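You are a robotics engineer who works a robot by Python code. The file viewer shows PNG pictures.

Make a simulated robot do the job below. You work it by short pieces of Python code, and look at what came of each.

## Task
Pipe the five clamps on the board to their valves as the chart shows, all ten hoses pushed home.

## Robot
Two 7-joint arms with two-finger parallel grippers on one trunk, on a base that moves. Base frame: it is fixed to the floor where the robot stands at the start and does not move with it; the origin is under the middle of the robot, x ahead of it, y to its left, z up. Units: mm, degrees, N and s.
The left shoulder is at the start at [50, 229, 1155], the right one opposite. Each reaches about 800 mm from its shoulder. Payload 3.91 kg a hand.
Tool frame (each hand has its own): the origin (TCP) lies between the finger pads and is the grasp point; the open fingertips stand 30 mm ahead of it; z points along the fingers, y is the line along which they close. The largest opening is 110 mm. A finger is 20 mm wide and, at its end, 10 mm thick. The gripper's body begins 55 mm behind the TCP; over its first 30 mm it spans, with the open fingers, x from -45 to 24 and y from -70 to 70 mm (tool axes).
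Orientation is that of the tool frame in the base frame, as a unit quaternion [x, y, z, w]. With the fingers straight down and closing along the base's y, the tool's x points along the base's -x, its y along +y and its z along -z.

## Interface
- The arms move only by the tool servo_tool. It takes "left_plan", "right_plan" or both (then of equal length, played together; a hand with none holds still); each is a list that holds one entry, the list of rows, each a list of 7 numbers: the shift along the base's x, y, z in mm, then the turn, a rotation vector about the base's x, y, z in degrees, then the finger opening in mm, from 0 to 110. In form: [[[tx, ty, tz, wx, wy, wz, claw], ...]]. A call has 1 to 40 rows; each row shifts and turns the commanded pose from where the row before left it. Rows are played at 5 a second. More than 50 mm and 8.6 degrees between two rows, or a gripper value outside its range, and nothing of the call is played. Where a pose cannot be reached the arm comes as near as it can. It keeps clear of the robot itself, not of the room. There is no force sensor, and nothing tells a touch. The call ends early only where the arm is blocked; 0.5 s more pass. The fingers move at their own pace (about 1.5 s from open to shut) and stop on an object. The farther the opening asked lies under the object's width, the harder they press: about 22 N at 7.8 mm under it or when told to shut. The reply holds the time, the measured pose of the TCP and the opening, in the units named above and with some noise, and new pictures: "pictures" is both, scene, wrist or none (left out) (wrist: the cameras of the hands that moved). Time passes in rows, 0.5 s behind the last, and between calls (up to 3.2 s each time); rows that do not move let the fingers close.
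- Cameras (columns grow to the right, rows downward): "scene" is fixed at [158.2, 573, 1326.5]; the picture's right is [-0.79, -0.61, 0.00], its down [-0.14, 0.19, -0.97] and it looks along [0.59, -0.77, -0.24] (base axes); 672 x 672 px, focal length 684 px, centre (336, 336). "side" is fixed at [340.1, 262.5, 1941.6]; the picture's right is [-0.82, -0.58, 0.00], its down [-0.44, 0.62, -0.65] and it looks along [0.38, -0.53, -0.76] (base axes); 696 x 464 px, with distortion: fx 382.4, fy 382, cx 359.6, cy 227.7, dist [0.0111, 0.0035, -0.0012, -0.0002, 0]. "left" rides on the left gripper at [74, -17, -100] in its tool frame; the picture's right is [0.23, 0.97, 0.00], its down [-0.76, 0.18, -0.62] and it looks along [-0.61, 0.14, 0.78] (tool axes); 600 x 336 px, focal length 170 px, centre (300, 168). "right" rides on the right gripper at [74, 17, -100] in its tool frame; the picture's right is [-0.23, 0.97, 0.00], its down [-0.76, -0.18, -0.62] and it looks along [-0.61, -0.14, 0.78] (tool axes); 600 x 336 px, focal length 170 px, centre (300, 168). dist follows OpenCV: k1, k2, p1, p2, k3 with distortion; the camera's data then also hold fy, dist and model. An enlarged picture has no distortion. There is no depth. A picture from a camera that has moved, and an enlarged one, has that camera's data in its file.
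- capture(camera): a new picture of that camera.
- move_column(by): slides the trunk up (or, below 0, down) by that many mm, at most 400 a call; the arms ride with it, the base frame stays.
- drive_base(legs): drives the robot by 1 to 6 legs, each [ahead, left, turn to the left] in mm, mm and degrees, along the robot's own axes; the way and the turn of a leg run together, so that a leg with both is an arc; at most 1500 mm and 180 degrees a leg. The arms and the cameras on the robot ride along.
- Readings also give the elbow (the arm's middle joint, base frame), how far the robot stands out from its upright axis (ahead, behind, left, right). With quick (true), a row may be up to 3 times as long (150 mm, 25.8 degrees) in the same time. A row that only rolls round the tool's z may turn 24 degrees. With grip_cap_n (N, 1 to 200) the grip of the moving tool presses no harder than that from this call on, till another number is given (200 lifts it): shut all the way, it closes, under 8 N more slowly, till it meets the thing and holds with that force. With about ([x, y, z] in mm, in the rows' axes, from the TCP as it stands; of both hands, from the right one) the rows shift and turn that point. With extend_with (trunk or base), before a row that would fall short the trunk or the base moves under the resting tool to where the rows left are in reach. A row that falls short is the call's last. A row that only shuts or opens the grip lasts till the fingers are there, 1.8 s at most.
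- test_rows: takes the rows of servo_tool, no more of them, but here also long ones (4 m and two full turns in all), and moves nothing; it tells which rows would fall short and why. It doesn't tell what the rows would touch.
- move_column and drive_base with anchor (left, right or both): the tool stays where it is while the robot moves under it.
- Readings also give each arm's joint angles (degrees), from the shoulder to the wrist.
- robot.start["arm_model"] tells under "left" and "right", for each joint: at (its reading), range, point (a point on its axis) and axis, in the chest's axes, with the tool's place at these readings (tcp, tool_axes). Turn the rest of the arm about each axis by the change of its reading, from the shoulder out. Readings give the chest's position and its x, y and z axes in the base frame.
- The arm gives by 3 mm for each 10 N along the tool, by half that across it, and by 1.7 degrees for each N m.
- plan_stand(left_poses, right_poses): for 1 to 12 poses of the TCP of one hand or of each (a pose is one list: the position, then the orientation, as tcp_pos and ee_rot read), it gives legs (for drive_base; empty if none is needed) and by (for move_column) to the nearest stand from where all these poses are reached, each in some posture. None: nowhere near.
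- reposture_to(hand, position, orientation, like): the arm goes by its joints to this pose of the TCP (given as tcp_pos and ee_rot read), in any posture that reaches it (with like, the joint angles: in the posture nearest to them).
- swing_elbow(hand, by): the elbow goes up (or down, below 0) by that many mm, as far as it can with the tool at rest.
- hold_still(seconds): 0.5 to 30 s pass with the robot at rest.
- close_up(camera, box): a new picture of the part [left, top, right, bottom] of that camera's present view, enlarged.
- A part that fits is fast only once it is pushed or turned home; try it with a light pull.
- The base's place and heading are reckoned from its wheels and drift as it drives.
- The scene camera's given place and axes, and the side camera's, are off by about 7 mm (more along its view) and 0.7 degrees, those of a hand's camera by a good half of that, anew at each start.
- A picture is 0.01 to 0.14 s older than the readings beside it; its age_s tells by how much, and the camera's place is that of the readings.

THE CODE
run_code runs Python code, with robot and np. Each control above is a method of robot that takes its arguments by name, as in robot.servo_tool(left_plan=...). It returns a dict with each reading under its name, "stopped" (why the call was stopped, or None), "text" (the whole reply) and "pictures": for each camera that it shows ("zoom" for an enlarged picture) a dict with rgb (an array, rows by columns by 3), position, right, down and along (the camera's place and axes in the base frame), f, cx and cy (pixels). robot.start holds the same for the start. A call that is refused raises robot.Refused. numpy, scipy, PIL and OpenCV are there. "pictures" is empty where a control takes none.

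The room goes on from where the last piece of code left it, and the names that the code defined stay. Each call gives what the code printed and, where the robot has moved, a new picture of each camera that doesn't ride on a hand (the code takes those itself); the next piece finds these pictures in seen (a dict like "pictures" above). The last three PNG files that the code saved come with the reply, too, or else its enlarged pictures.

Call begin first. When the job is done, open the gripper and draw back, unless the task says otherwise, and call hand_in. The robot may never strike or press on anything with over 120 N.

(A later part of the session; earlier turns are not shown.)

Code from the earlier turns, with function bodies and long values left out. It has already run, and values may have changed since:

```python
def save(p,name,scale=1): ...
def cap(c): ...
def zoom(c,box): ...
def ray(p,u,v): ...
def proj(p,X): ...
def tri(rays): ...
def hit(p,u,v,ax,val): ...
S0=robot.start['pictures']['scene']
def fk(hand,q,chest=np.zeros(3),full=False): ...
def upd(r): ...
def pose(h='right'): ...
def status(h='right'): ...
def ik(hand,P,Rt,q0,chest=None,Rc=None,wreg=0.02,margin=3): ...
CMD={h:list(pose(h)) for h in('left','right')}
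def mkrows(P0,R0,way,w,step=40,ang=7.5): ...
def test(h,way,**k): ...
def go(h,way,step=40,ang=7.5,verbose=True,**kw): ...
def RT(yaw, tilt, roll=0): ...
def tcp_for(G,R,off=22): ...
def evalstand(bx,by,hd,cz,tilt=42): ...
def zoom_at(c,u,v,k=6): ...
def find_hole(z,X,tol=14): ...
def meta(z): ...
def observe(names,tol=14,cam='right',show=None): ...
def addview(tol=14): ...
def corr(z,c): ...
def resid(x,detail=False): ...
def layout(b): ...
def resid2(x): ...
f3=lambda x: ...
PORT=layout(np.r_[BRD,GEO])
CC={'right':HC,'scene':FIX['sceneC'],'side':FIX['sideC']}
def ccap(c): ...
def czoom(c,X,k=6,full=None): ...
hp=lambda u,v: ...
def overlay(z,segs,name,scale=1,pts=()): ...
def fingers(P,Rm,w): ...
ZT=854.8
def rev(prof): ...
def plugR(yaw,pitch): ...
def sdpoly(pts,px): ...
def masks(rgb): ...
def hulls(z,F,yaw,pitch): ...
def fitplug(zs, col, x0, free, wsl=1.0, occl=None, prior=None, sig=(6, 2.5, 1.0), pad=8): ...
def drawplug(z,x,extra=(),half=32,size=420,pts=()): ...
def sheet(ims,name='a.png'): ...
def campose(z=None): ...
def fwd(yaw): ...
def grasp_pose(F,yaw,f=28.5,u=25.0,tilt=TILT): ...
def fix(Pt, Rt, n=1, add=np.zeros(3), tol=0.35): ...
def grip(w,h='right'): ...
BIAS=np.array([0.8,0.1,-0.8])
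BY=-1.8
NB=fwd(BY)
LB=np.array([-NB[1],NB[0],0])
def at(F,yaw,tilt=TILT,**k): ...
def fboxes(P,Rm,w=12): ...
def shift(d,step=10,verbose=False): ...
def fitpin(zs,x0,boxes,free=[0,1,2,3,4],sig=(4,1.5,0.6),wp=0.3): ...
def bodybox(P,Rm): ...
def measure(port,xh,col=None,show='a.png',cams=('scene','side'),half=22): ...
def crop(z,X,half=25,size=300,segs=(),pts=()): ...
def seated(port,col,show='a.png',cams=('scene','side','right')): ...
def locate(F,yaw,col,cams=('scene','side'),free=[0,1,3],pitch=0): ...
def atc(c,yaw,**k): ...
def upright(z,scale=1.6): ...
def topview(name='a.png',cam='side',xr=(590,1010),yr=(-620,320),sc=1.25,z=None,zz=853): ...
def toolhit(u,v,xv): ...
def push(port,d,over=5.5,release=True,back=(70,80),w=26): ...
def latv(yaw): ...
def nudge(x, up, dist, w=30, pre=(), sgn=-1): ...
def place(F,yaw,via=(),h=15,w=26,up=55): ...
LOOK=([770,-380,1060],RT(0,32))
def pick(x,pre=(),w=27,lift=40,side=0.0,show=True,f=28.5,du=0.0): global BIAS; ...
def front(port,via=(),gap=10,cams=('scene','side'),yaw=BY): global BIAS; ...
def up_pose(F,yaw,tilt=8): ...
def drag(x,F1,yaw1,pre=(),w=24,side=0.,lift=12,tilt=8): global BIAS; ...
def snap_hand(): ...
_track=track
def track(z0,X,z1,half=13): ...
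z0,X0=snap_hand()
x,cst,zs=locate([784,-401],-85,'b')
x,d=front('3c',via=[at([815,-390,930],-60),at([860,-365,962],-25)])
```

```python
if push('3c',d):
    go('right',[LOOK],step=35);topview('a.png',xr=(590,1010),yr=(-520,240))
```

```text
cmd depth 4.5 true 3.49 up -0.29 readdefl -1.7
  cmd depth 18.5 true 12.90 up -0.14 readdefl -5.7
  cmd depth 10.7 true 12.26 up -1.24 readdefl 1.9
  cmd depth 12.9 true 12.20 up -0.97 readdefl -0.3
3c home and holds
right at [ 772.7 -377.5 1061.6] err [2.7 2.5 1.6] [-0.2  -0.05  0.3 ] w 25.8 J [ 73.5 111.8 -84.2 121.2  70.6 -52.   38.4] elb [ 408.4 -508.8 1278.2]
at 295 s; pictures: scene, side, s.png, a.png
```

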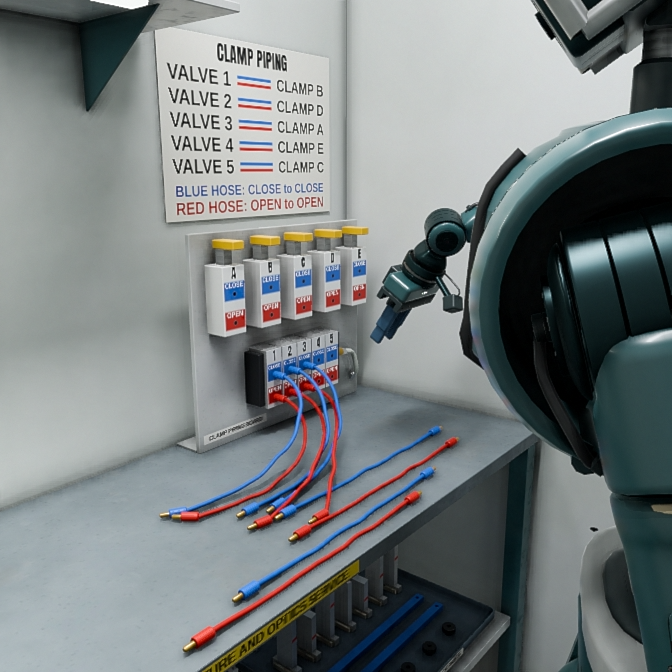

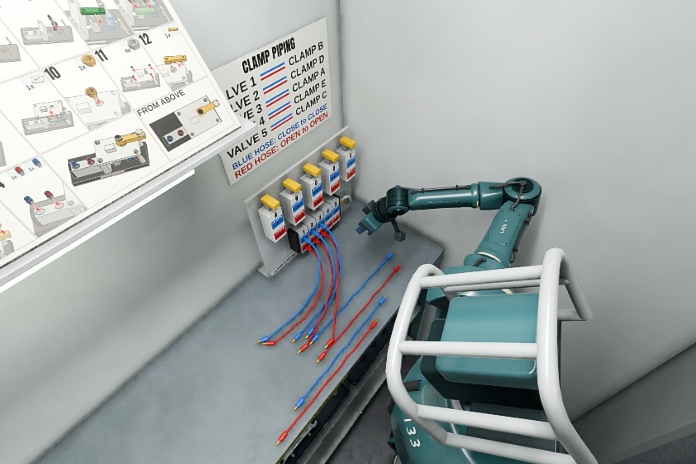

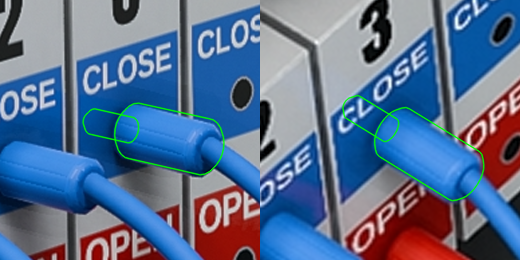

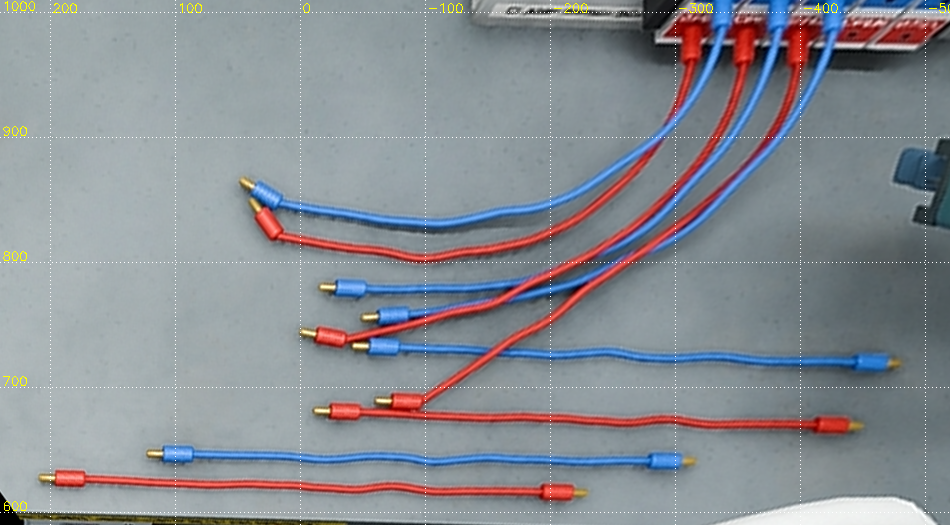

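```python
x,cst,zs=locate([669.7,-435.4],-91,'r');print(x,cst);assert cst<80
pick(x,pre=[([710,-420,1000],RT(-50,35))],lift=12,f=29.3)
go('right',[at([650,-470,868],-84),at([655,-540,868],-88)],step=18)
x,d=front('4o',via=[at([745,-490,910],-65),at([835,-425,925],-25)])
```

```text
[ 669.6  -435.54  854.8   -91.34    0.  ] 8.289335236852544
right at [ 668.6 -406.5  912.5] err [0.94 4.03 1.22] [-0.33  0.22 -0.02] w 26.9 J [  65.    88.6 -104.1  117.5   49.3  -89.9  153.1] elb [ 516.6 -479.3 1230.7]
bias [1.83 4.42 0.61] down err [ 1.12  0.14 -0.3 ]
width 11.6
right at [ 656.3 -508.5  893.2] err [2.29 3.02 0.2 ] [-0.16  0.38  0.1 ] w 11.6 J [  61.5   99.1 -107.8  109.6   43.8  -72.4  141.3] elb [ 470.1 -500.6 1259.3]
right at [ 862.3 -396.7  948.2] err [3.07 2.25 0.46] [ 0.09 -0.18  0.13] w 11.6 J [ 60.5  92.3 -91.3  97.   51.5 -29.4  54.5] elb [ 504.8 -486.5 1249.5]
tip gap 11.23 left 0.42 up 0.34 yaw -1.8 pitch -0.0 cost 12.9 F-TCP [ 30.65   4.56 -24.76]
bias [3.07 4.49 0.09] F-trueTCP [ 27.58   0.07 -24.85]
at 311 s; pictures: scene, side, p.png, a.png
```

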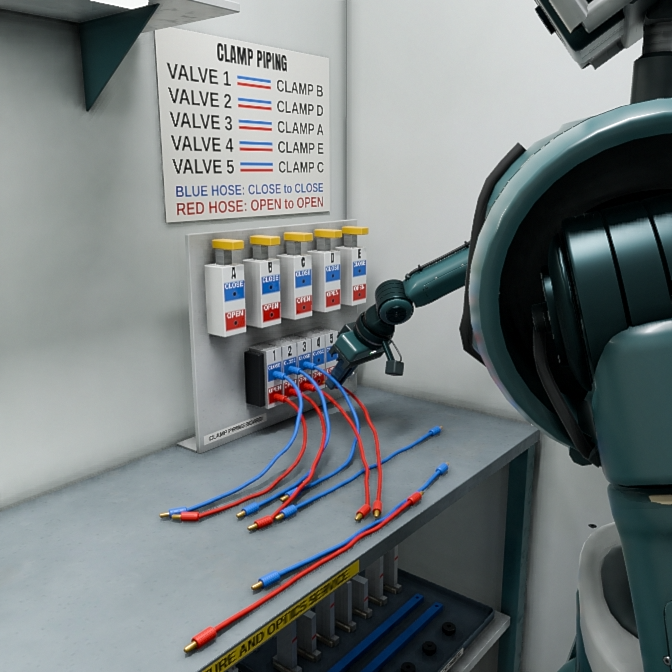

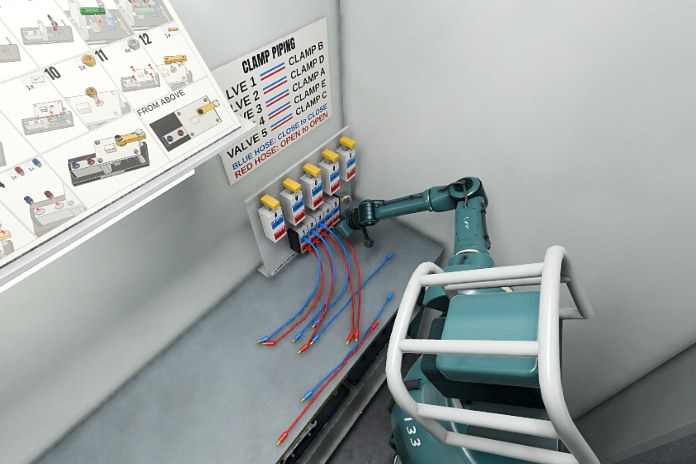

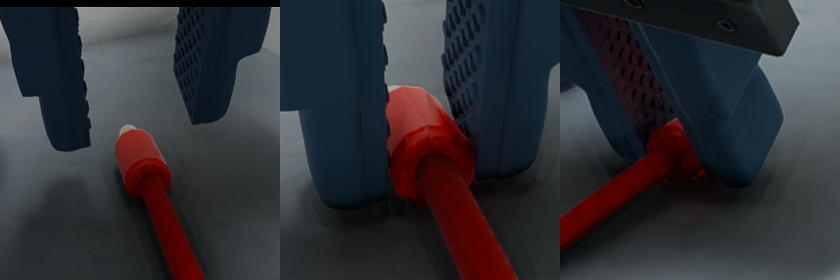

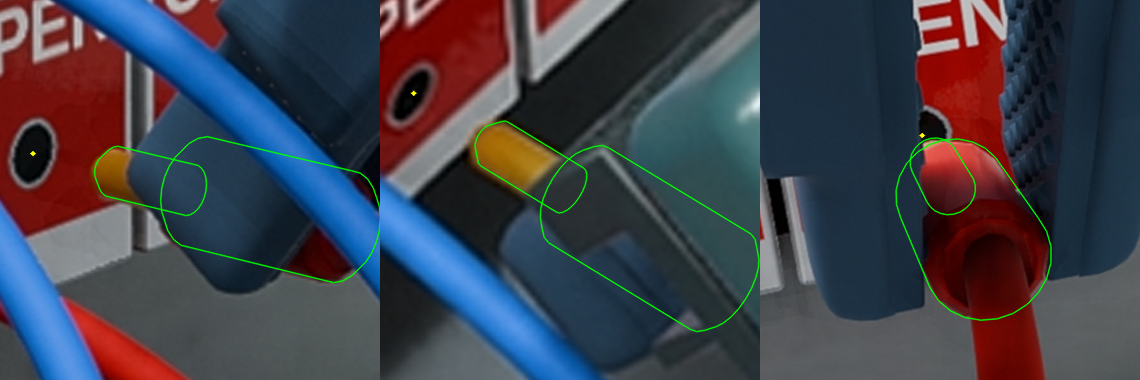

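```python
if push('4o',d):
    go('right',[LOOK],step=35);topview('a.png',xr=(560,1010),yr=(-520,240))
```

```text
cmd depth 4.5 true 3.44 up 0.97 readdefl -2.3
  cmd depth 18.5 true 13.85 up 1.01 readdefl -5.7
  cmd depth 11.6 true 13.09 up 0.53 readdefl 0.9
  cmd depth 13.8 true 12.66 up 0.39 readdefl -1.3
4o home and holds
right at [ 772.6 -377.3 1059.1] err [ 2.6  2.7 -0.9] [-0.36 -0.16  0.02] w 25.7 J [ 71.8 111.6 -83.5 121.4  69.4 -51.1  40. ] elb [ 408.7 -508.  1284. ]
at 319 s; pictures: scene, side, s.png, a.png
```

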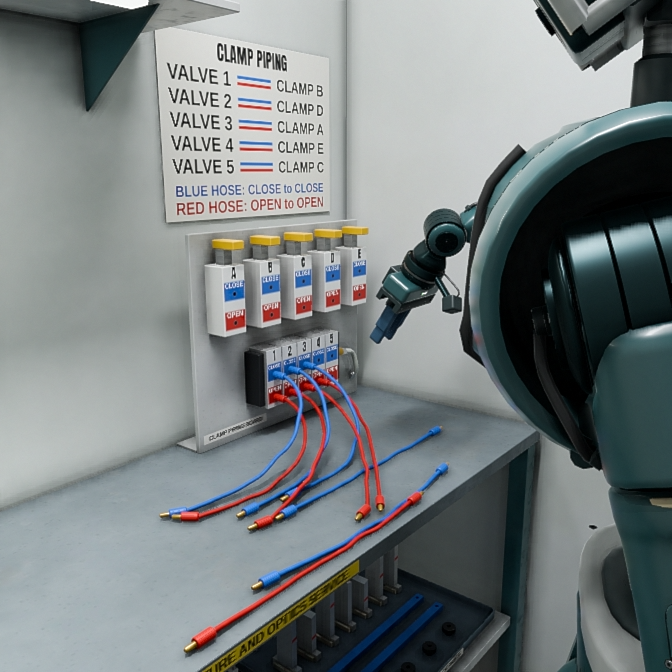

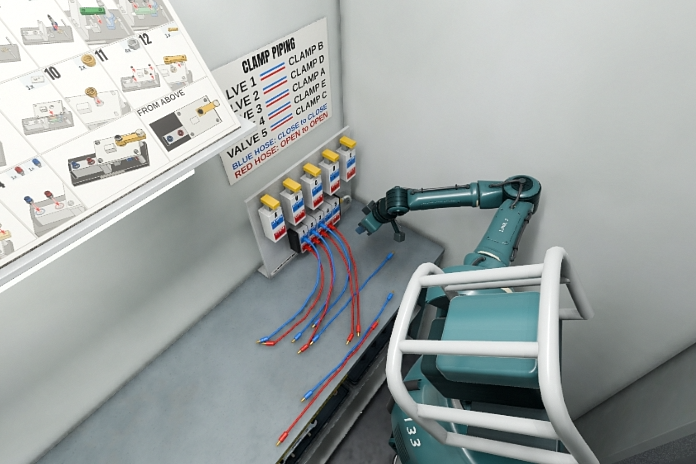

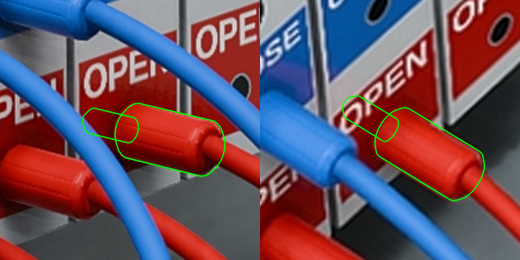

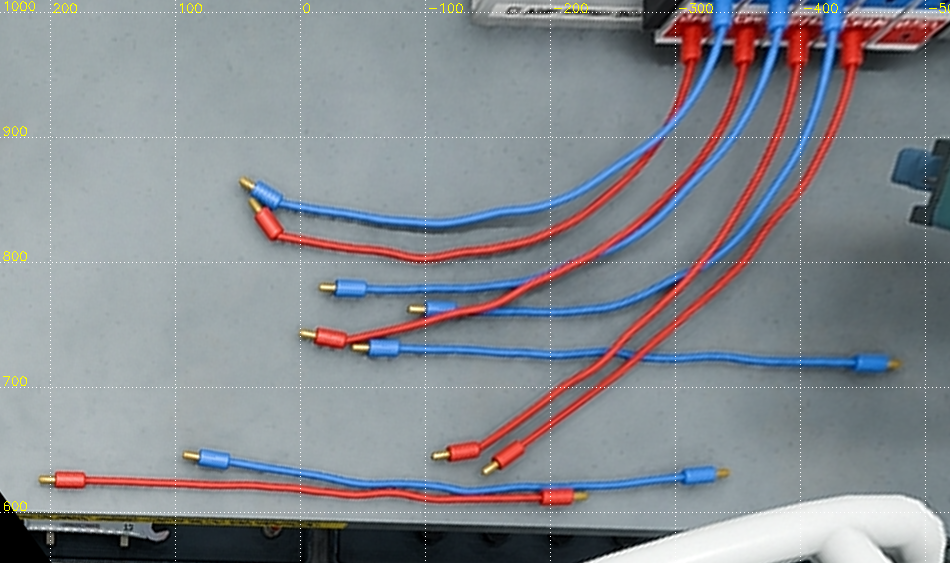

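```python
x,cst,zs=locate([720,-469],-92,'b');print(x,cst);assert cst<80
pick(x,pre=[([730,-430,1000],RT(-50,35))],lift=30,f=29.3)
x,d=front('4c',via=[at([780,-450,930],-60),at([850,-410,962],-25)])
```

```text
[ 719.17 -466.63  854.8   -92.63    0.  ] 26.456187945487212
right at [ 720.2 -436.2  912.4] err [2.76 5.66 0.69] [-0.25  0.24  0.06] w 26.7 J [ 62.1  85.5 -97.5 104.4  52.3 -86.7 144.3] elb [ 532.5 -476.8 1230.2]
Traceback (most recent call last):
  File "code69", line 3, in <module>
    pick(x,pre=[([730,-430,1000],RT(-50,35))],lift=30,f=29.3)
    ~~~~^^^^^^^^^^^^^^^^^^^^^^^^^^^^^^^^^^^^^^^^^^^^^^^^^^^^^
  File "code55", line 10, in pick
    assert np.linalg.norm(pose()[0]-CMD['right'][0])<6
           ^^^^^^^^^^^^^^^^^^^^^^^^^^^^^^^^^^^^^^^^^^^
AssertionError
at 322 s; pictures: scene, side, 980_zoom.png, 982_zoom.png
```

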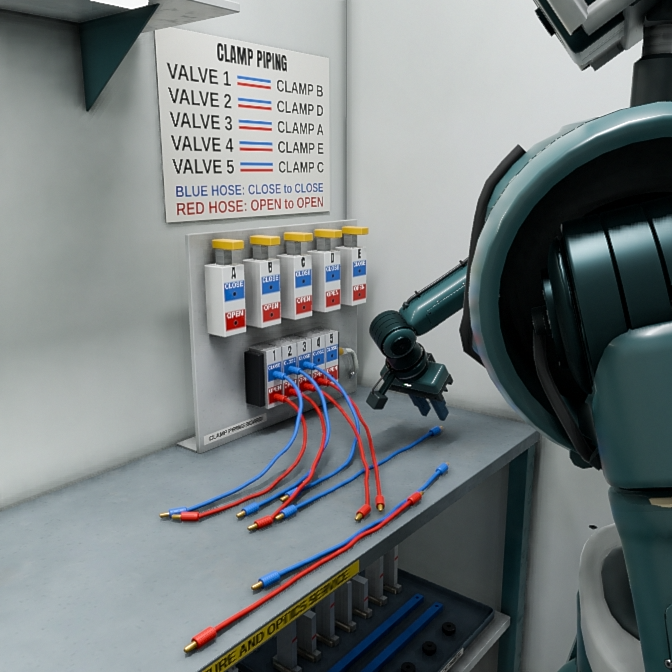

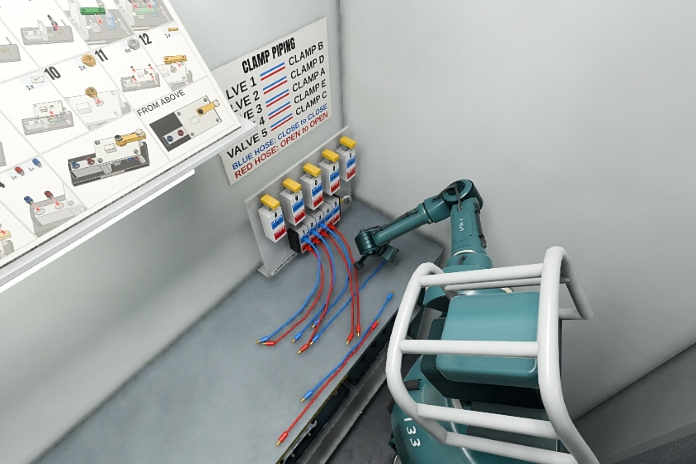

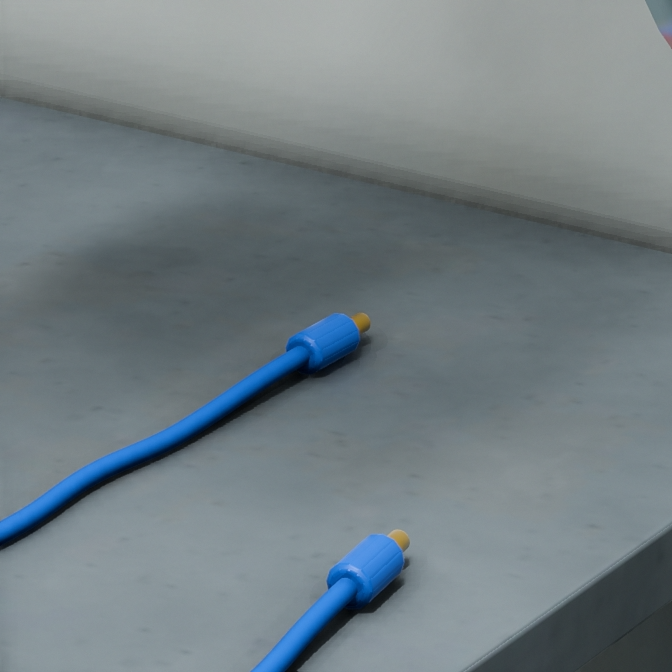

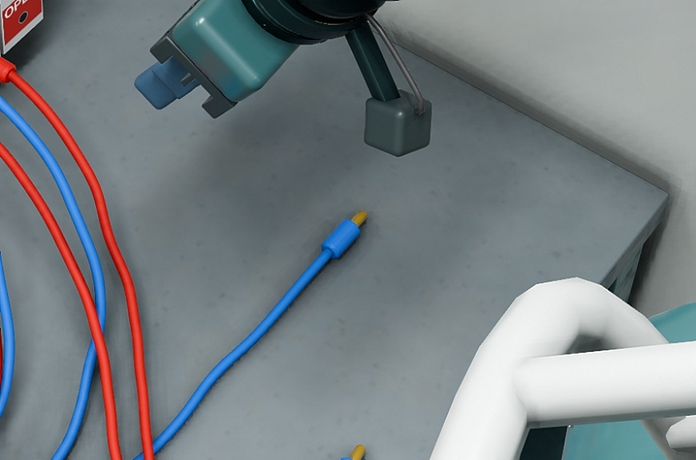

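```python
def fold():
    global BIAS
    CMD['right'][0]=CMD['right'][0]+BIAS;BIAS=np.zeros(3)
fold()
pick(x,lift=30,f=29.3);fold()
x,d=front('4c',via=[at([780,-450,930],-60),at([850,-410,962],-25)]);fold()
```

```text
right at [ 719.4 -437.8  913.2] err [-1.11 -0.44  1.4 ] [-0.22  0.21 -0.01] w 26.7 J [ 61.4  85.7 -96.9 104.4  52.2 -86.4 144.2] elb [ 532.  -477.7 1231.5]
bias [-0.43 -0.01 -0.33] down err [-0.01 -0.64  1.  ]
width 11.6
right at [ 860.7 -393.6  989.8] err [-0.36  0.94 -0.55] [-0.31  0.08  0.24] w 11.6 J [ 60.3  96.  -84.4 101.4  57.7 -35.2  48.1] elb [ 489.  -495.2 1260.6]
tip gap 11.17 left -0.31 up -0.05 yaw -1.9 pitch 0.3 cost 1.0 F-TCP [ 26.41   0.09 -26.03]
bias [-1.21  0.75 -0.72] F-trueTCP [ 27.63  -0.66 -25.31]
at 334 s; pictures: scene, side, p.png, a.png
```

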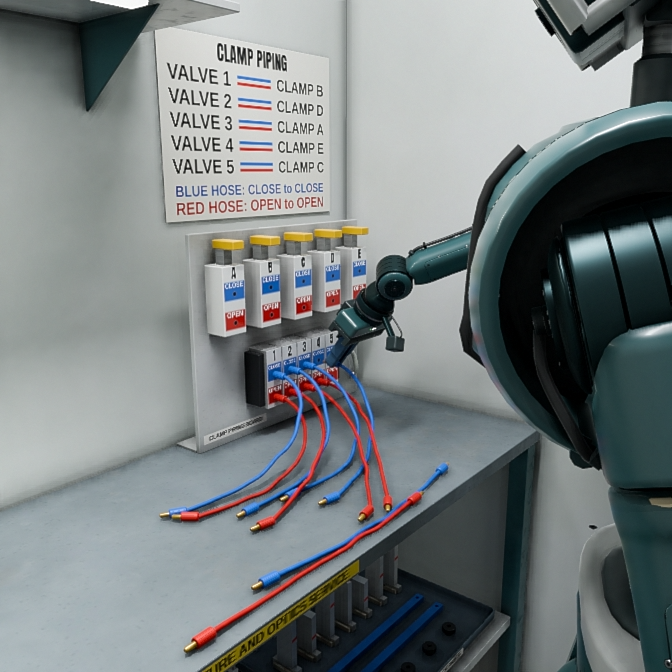

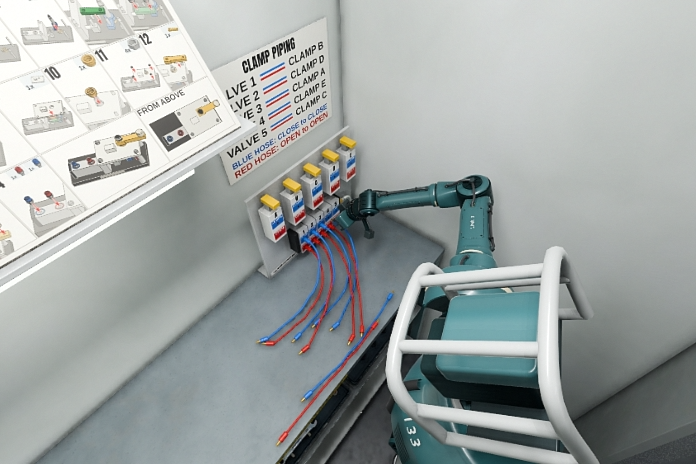

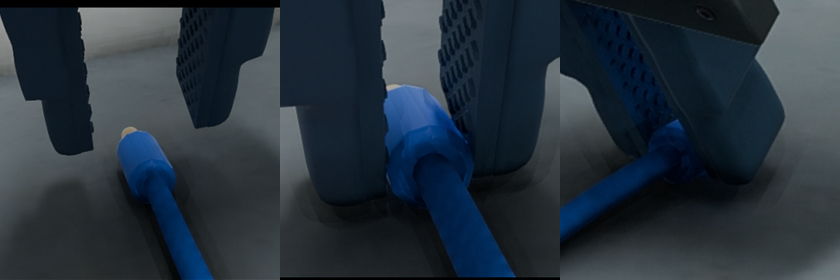

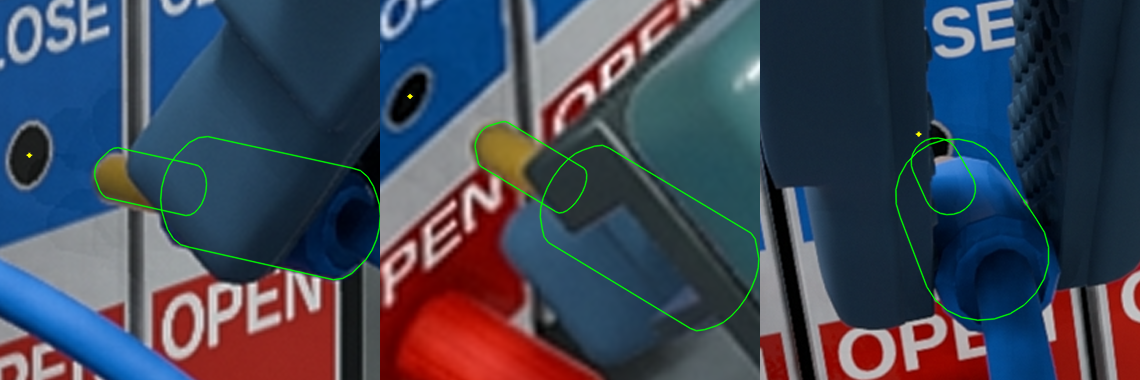

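```python
if push('4c',d):
    go('right',[LOOK],step=35);topview('a.png',xr=(560,1010),yr=(-520,240))
```

```text
cmd depth 4.5 true 3.75 up 0.48 readdefl -0.7
  cmd depth 18.5 true 14.71 up 1.28 readdefl -5.7
  cmd depth 12.5 true 13.97 up 0.51 readdefl 0.1
  cmd depth 14.7 true 13.84 up 0.32 readdefl -2.1
4c home and holds
right at [ 771.6 -380.1 1062.5] err [ 1.6 -0.1  2.5] [-0.25 -0.05  0.05] w 25.8 J [ 69.2 112.5 -81.5 121.6  70.7 -50.1  39.3] elb [ 408.4 -508.6 1291.6]
at 343 s; pictures: scene, side, s.png, a.png
```

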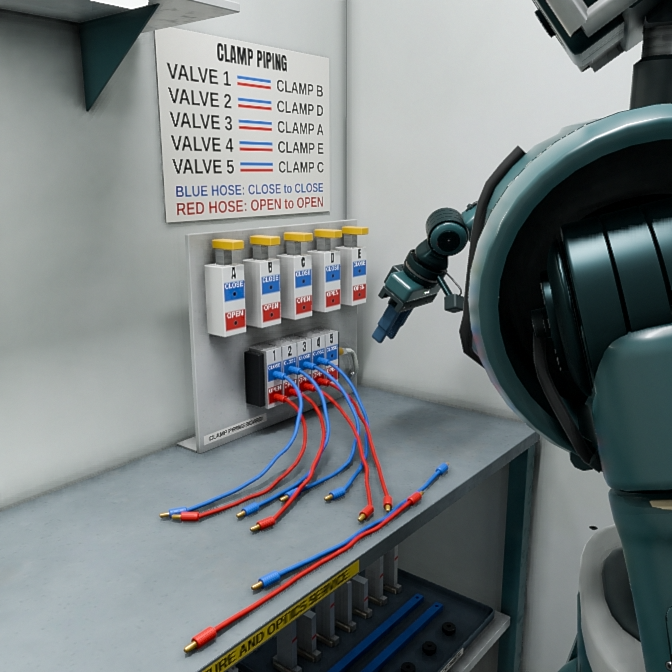

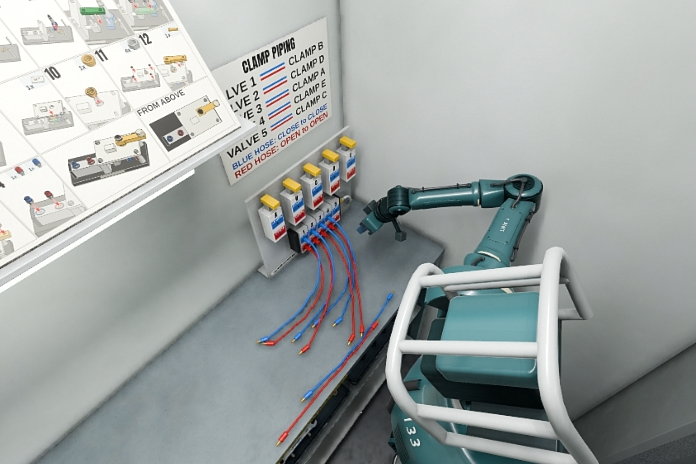

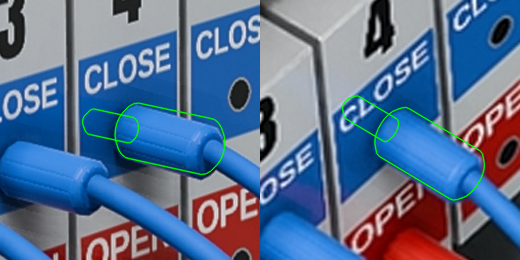

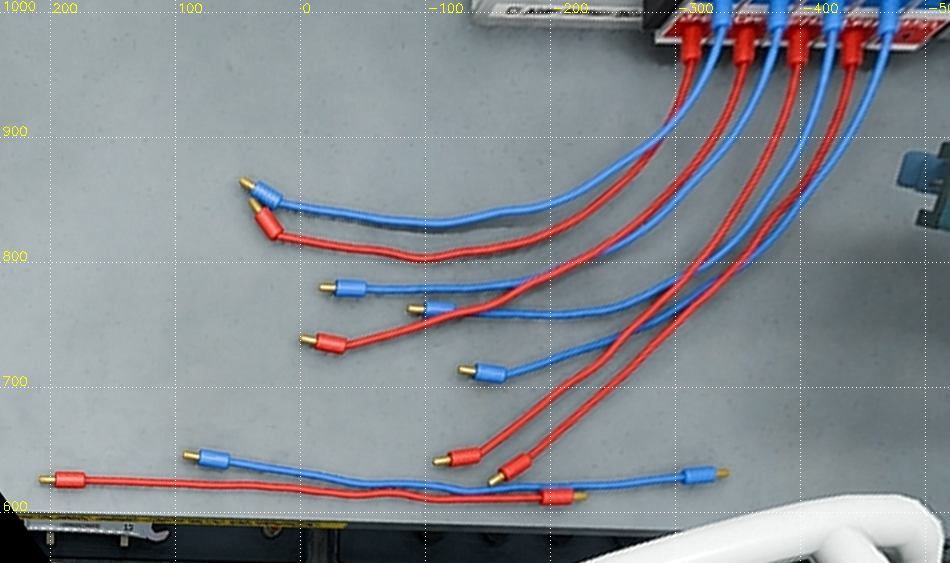

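```python
x,cst,zs=locate([626,196],89,'r');print(x,cst)
sheet([drawplug(z,x,size=220,half=35) for z in zs],'b.png')
pre=[([740,-100,1050],RT(45,35)),([650,120,990],RT(85,38))]
test('right',pre+[at(x[:3],x[3]),at([626,-50,ZT],92)])
```

```text
[626.67 196.21 854.8   88.7    0.  ] 37.27509521097677
every row is in reach
at 343 s; pictures: scene, side, b.png
```

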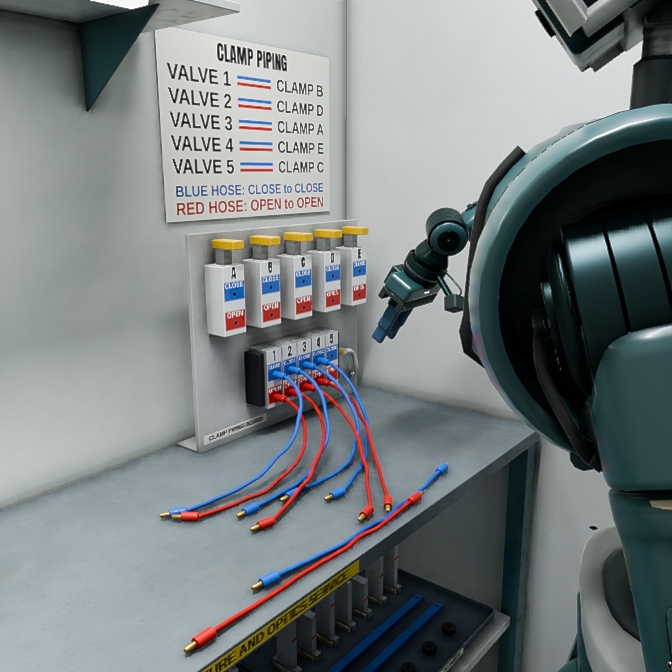

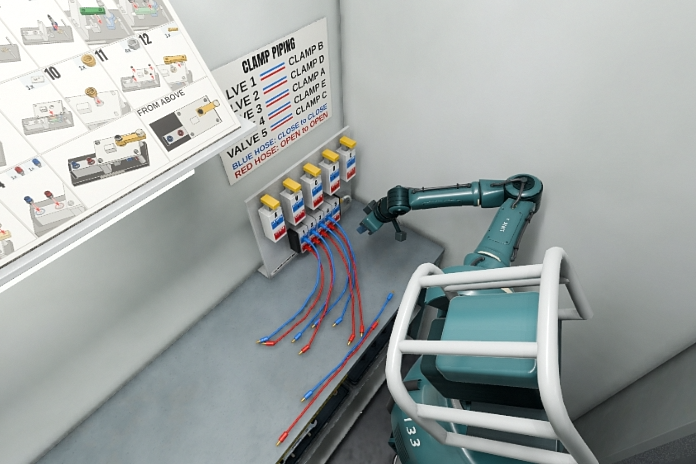

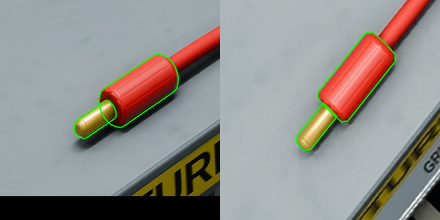

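```python
pick(x,pre=pre,lift=2,show=False);fold()
go('right',[at([625,100,ZT+2],91)],step=12)
save(zoom('scene',[200,440,480,660]),'b.png')
```

```text
right at [625.3 166.3 912.2] err [-0.72 -1.42  0.4 ] [-0.21 -0.04 -0.09] w 27.0 J [ 60.1  29.8 -92.5 107.9  48.8 -45.3  17.8] elb [ 664.9 -242.3 1116.7]
bias [-0.65 -0.23  0.36] down err [ 0.68  0.08 -0.4 ]
width 11.6
right at [626.4  70.9 882.5] err [ 0.9 -0.6  0.7] [ 0.08 -0.09 -0.  ] w 11.6 J [ 57.4  46.4 -97.3 115.4  49.4 -35.6   8.8] elb [ 645.1 -330.5 1128.4]
at 353 s; pictures: scene, side, b.png
```

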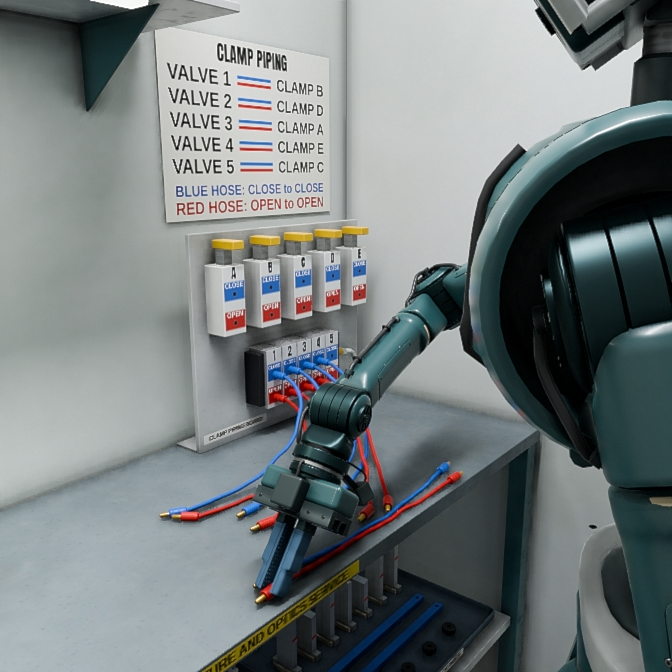

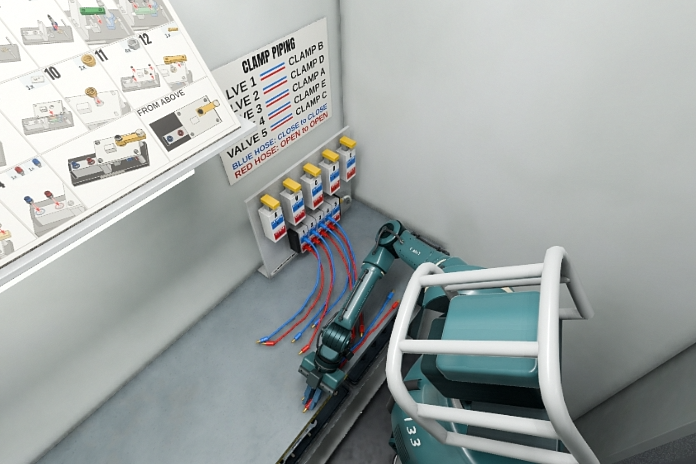

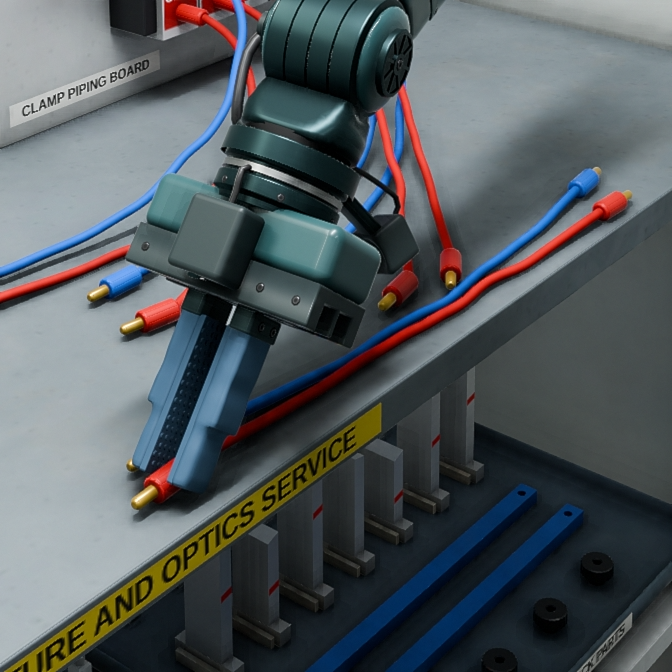

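```python
Sc=corr(seen['scene'],CC['scene']);g=hit(Sc,458,476,2,ZT);print(g)
x,cst,zs=locate(g[:2],-91,'r',('scene',));print(x,cst)
edge=lambda y: hit(Sc,540,429,2,848.3)[0]+(y+600)*np.tan(np.radians(1.8))
print([hit(corr(S0,CC['scene']),*uv,2,848.3) for uv in [(540,429),(450,490),(350,557),(200,657)]])
go('right',[at([626,60,ZT+2],96)],step=10)
x,cst,zs=locate(x[:2]+[2,-40],-91,'r',('scene',));print(x,cst)
save(zoom('scene',[240,420,520,640]),'b.png')
```

```text
[ 598.1  -310.23  854.8 ]
[ 599.09 -312.43  854.8   -93.18    0.  ] 3.2761712124623674
[array([ 576.88, -595.19,  848.3 ]), array([ 591.34, -272.  ,  848.3 ]), array([603.1 , -33.75, 848.3 ]), array([615.22, 200.2 , 848.3 ])]
right at [629.1  31.  881.7] err [ 0.12 -0.66 -0.1 ] [ 0.21 -0.05  0.15] w 11.6 J [  62.4   52.8 -103.7  116.4   60.5  -29.4   -5.6] elb [ 639.6 -358.8 1157.5]
[ 594.03 -350.24  854.8   -93.27    0.  ] 4.168198968134772
at 355 s; pictures: scene, side, b.png
```

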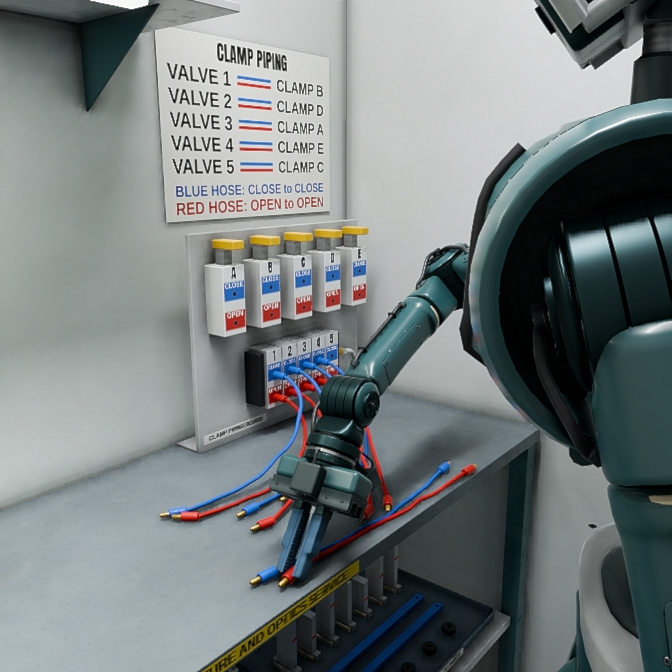

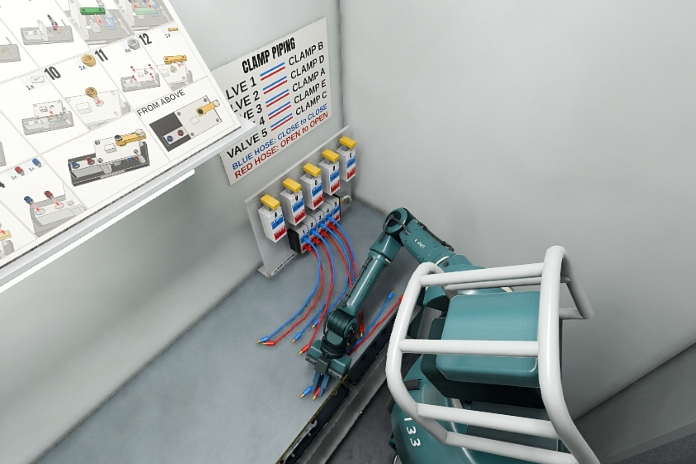

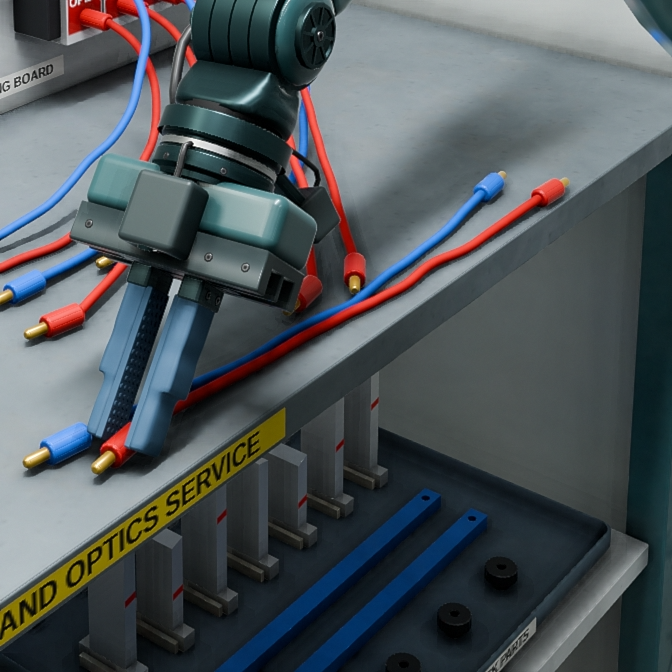

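```python
go('right',[at([630,85,ZT+2],100),at([645,85,ZT+2],110)],step=8,ang=3)
x,cst,zs=locate([601,-325],-91,'r',('scene',));print(x,cst)
save(zoom('scene',[220,420,520,640]),'b.png')
```

```text
right at [655.4  58.6 882.5] err [0.65 0.38 0.7 ] [ 0.16 -0.22 -0.03] w 11.6 J [  69.5   45.5 -106.4  104.7   93.   -31.8  -41.6] elb [ 664.9 -319.1 1166.2]
[ 595.   -319.64  854.8   -96.68    0.  ] 3.5698578385918003
at 358 s; pictures: scene, side, b.png
```

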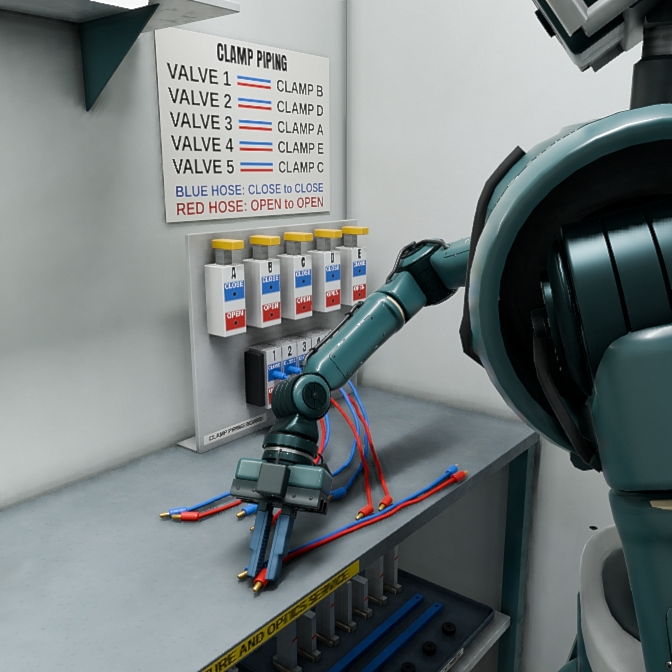

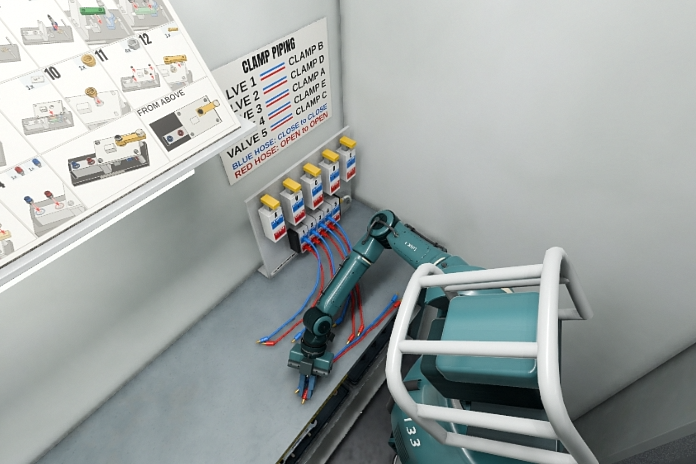

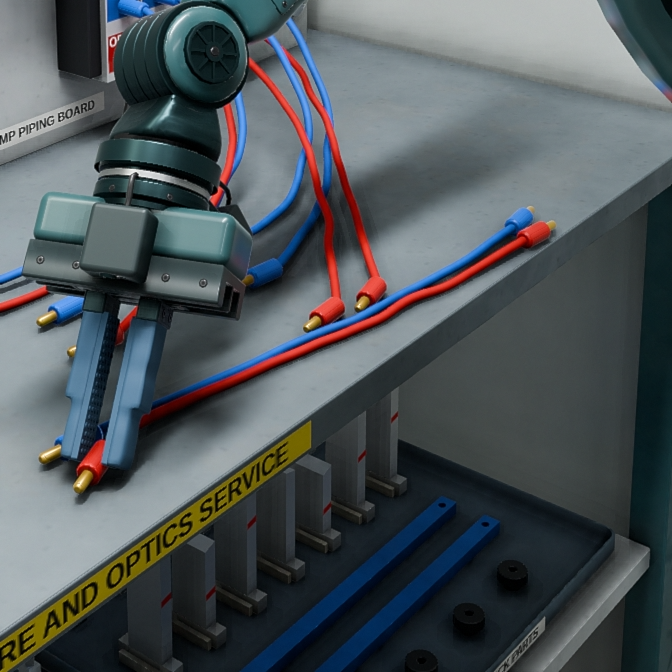

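```python
way=[at([645,85,900],100),at([660,110,980],92),at([690,140,1050],80)]
test('right',way+[at([790,20,1110],50),at([850,-190,1145],5),at([870,-330,1080],-10),at([880,-436,960],-2)])
go('right',way,step=15,ang=4)
save(zoom('scene',[200,340,520,640]),'b.png')
```

```text
every row is in reach
right at [ 683.6  112.1 1074.6] err [-1.45  0.17 -0.4 ] [-0.08 -0.08  0.28] w 11.6 J [ 88.8  43.4 -94.3 120.2  72.9 -50.2  22.6] elb [ 682.8 -303.7 1247.7]
at 361 s; pictures: scene, side, b.png
```

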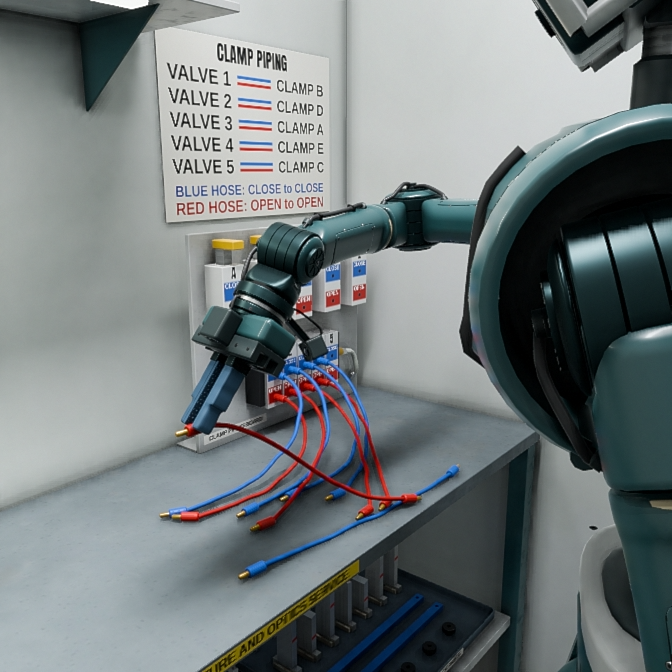

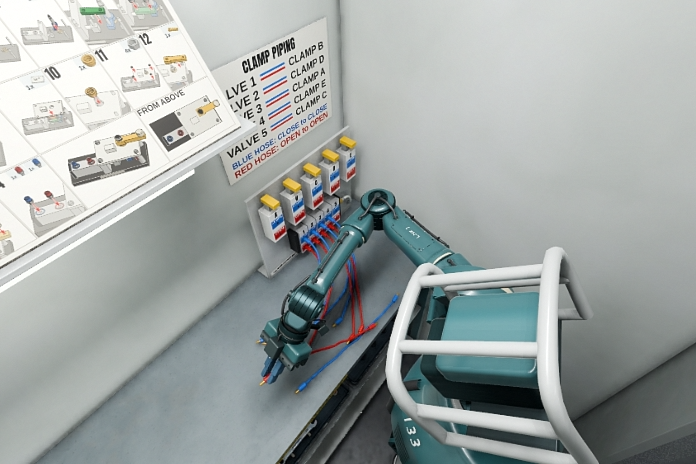

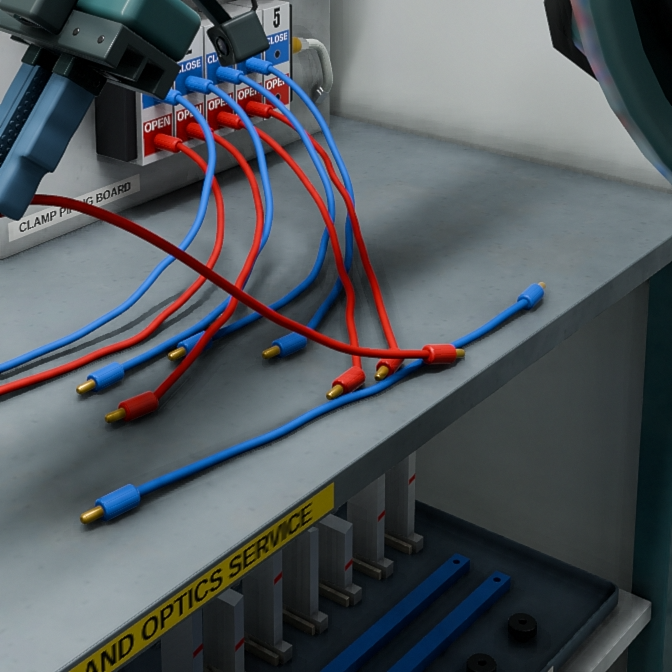

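```python
def T2(a,b): return tri([ray(corr(seen['scene'],CC['scene']),*a),ray(corr(seen['side'],CC['side']),*b)])
print(T2((416,498),(374,326)))
go('right',[at([750,90,1090],62),at([810,10,1115],42)],step=15,ang=4)
save(zoom('scene',[200,340,520,640]),'b.png')
```

```text
(array([ 610.34, -201.1 ,  858.27]), [1.7, 1.7])
right at [ 790.4  -11.3 1140.6] err [ 1.58 -2.23  0.6 ] [-0.01 -0.31  0.13] w 11.6 J [ 96.2  60.2 -90.1 121.6  69.1 -64.4  45.3] elb [ 641.6 -383.3 1273. ]
at 364 s; pictures: scene, side, b.png
```

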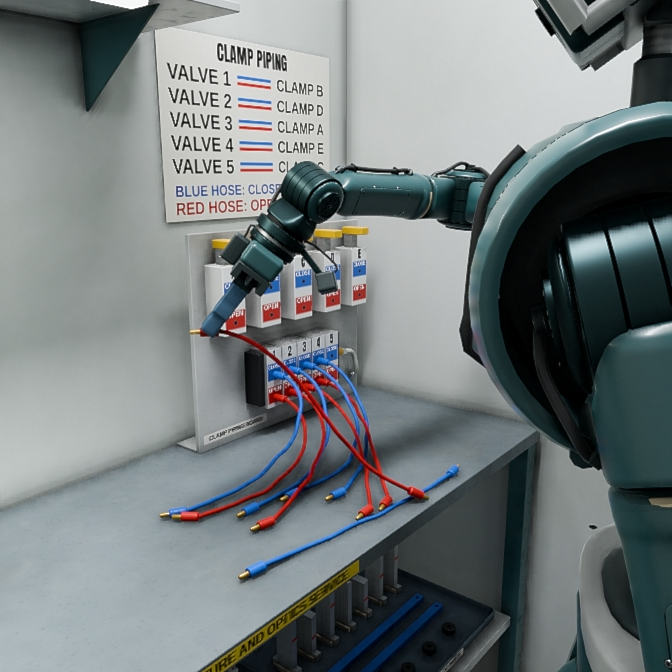

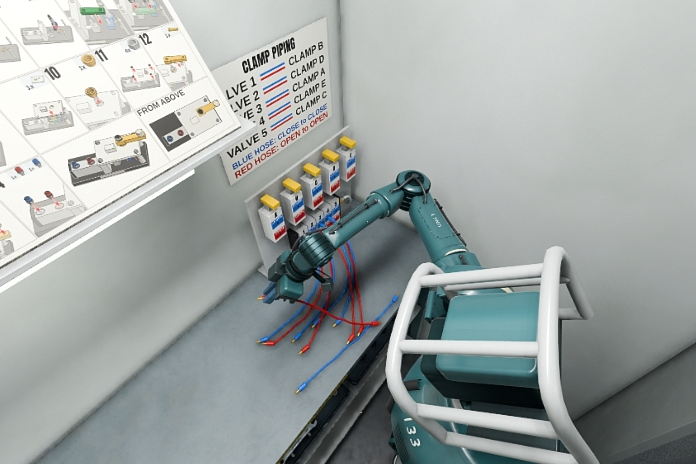

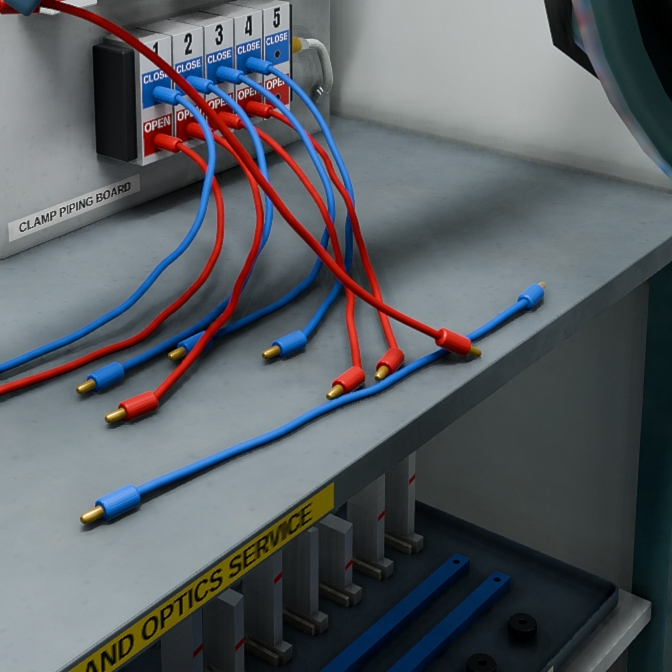

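```python
go('right',[at([865,-120,1175],18),at([880,-260,1175],-8),at([885,-400,1110],-18),at([885,-465,1020],-15)],step=15,ang=4)
save(zoom('scene',[200,300,520,620]),'b.png')
```

```text
right at [ 857.6 -457.4 1045. ] err [0.13 0.22 0.  ] [-0.3  -0.37 -0.16] w 11.6 J [ 89.2 101.5 -99.5  99.7  61.3 -50.1  46.1] elb [ 457.3 -502.  1248.8]
at 373 s; pictures: scene, side, b.png
```

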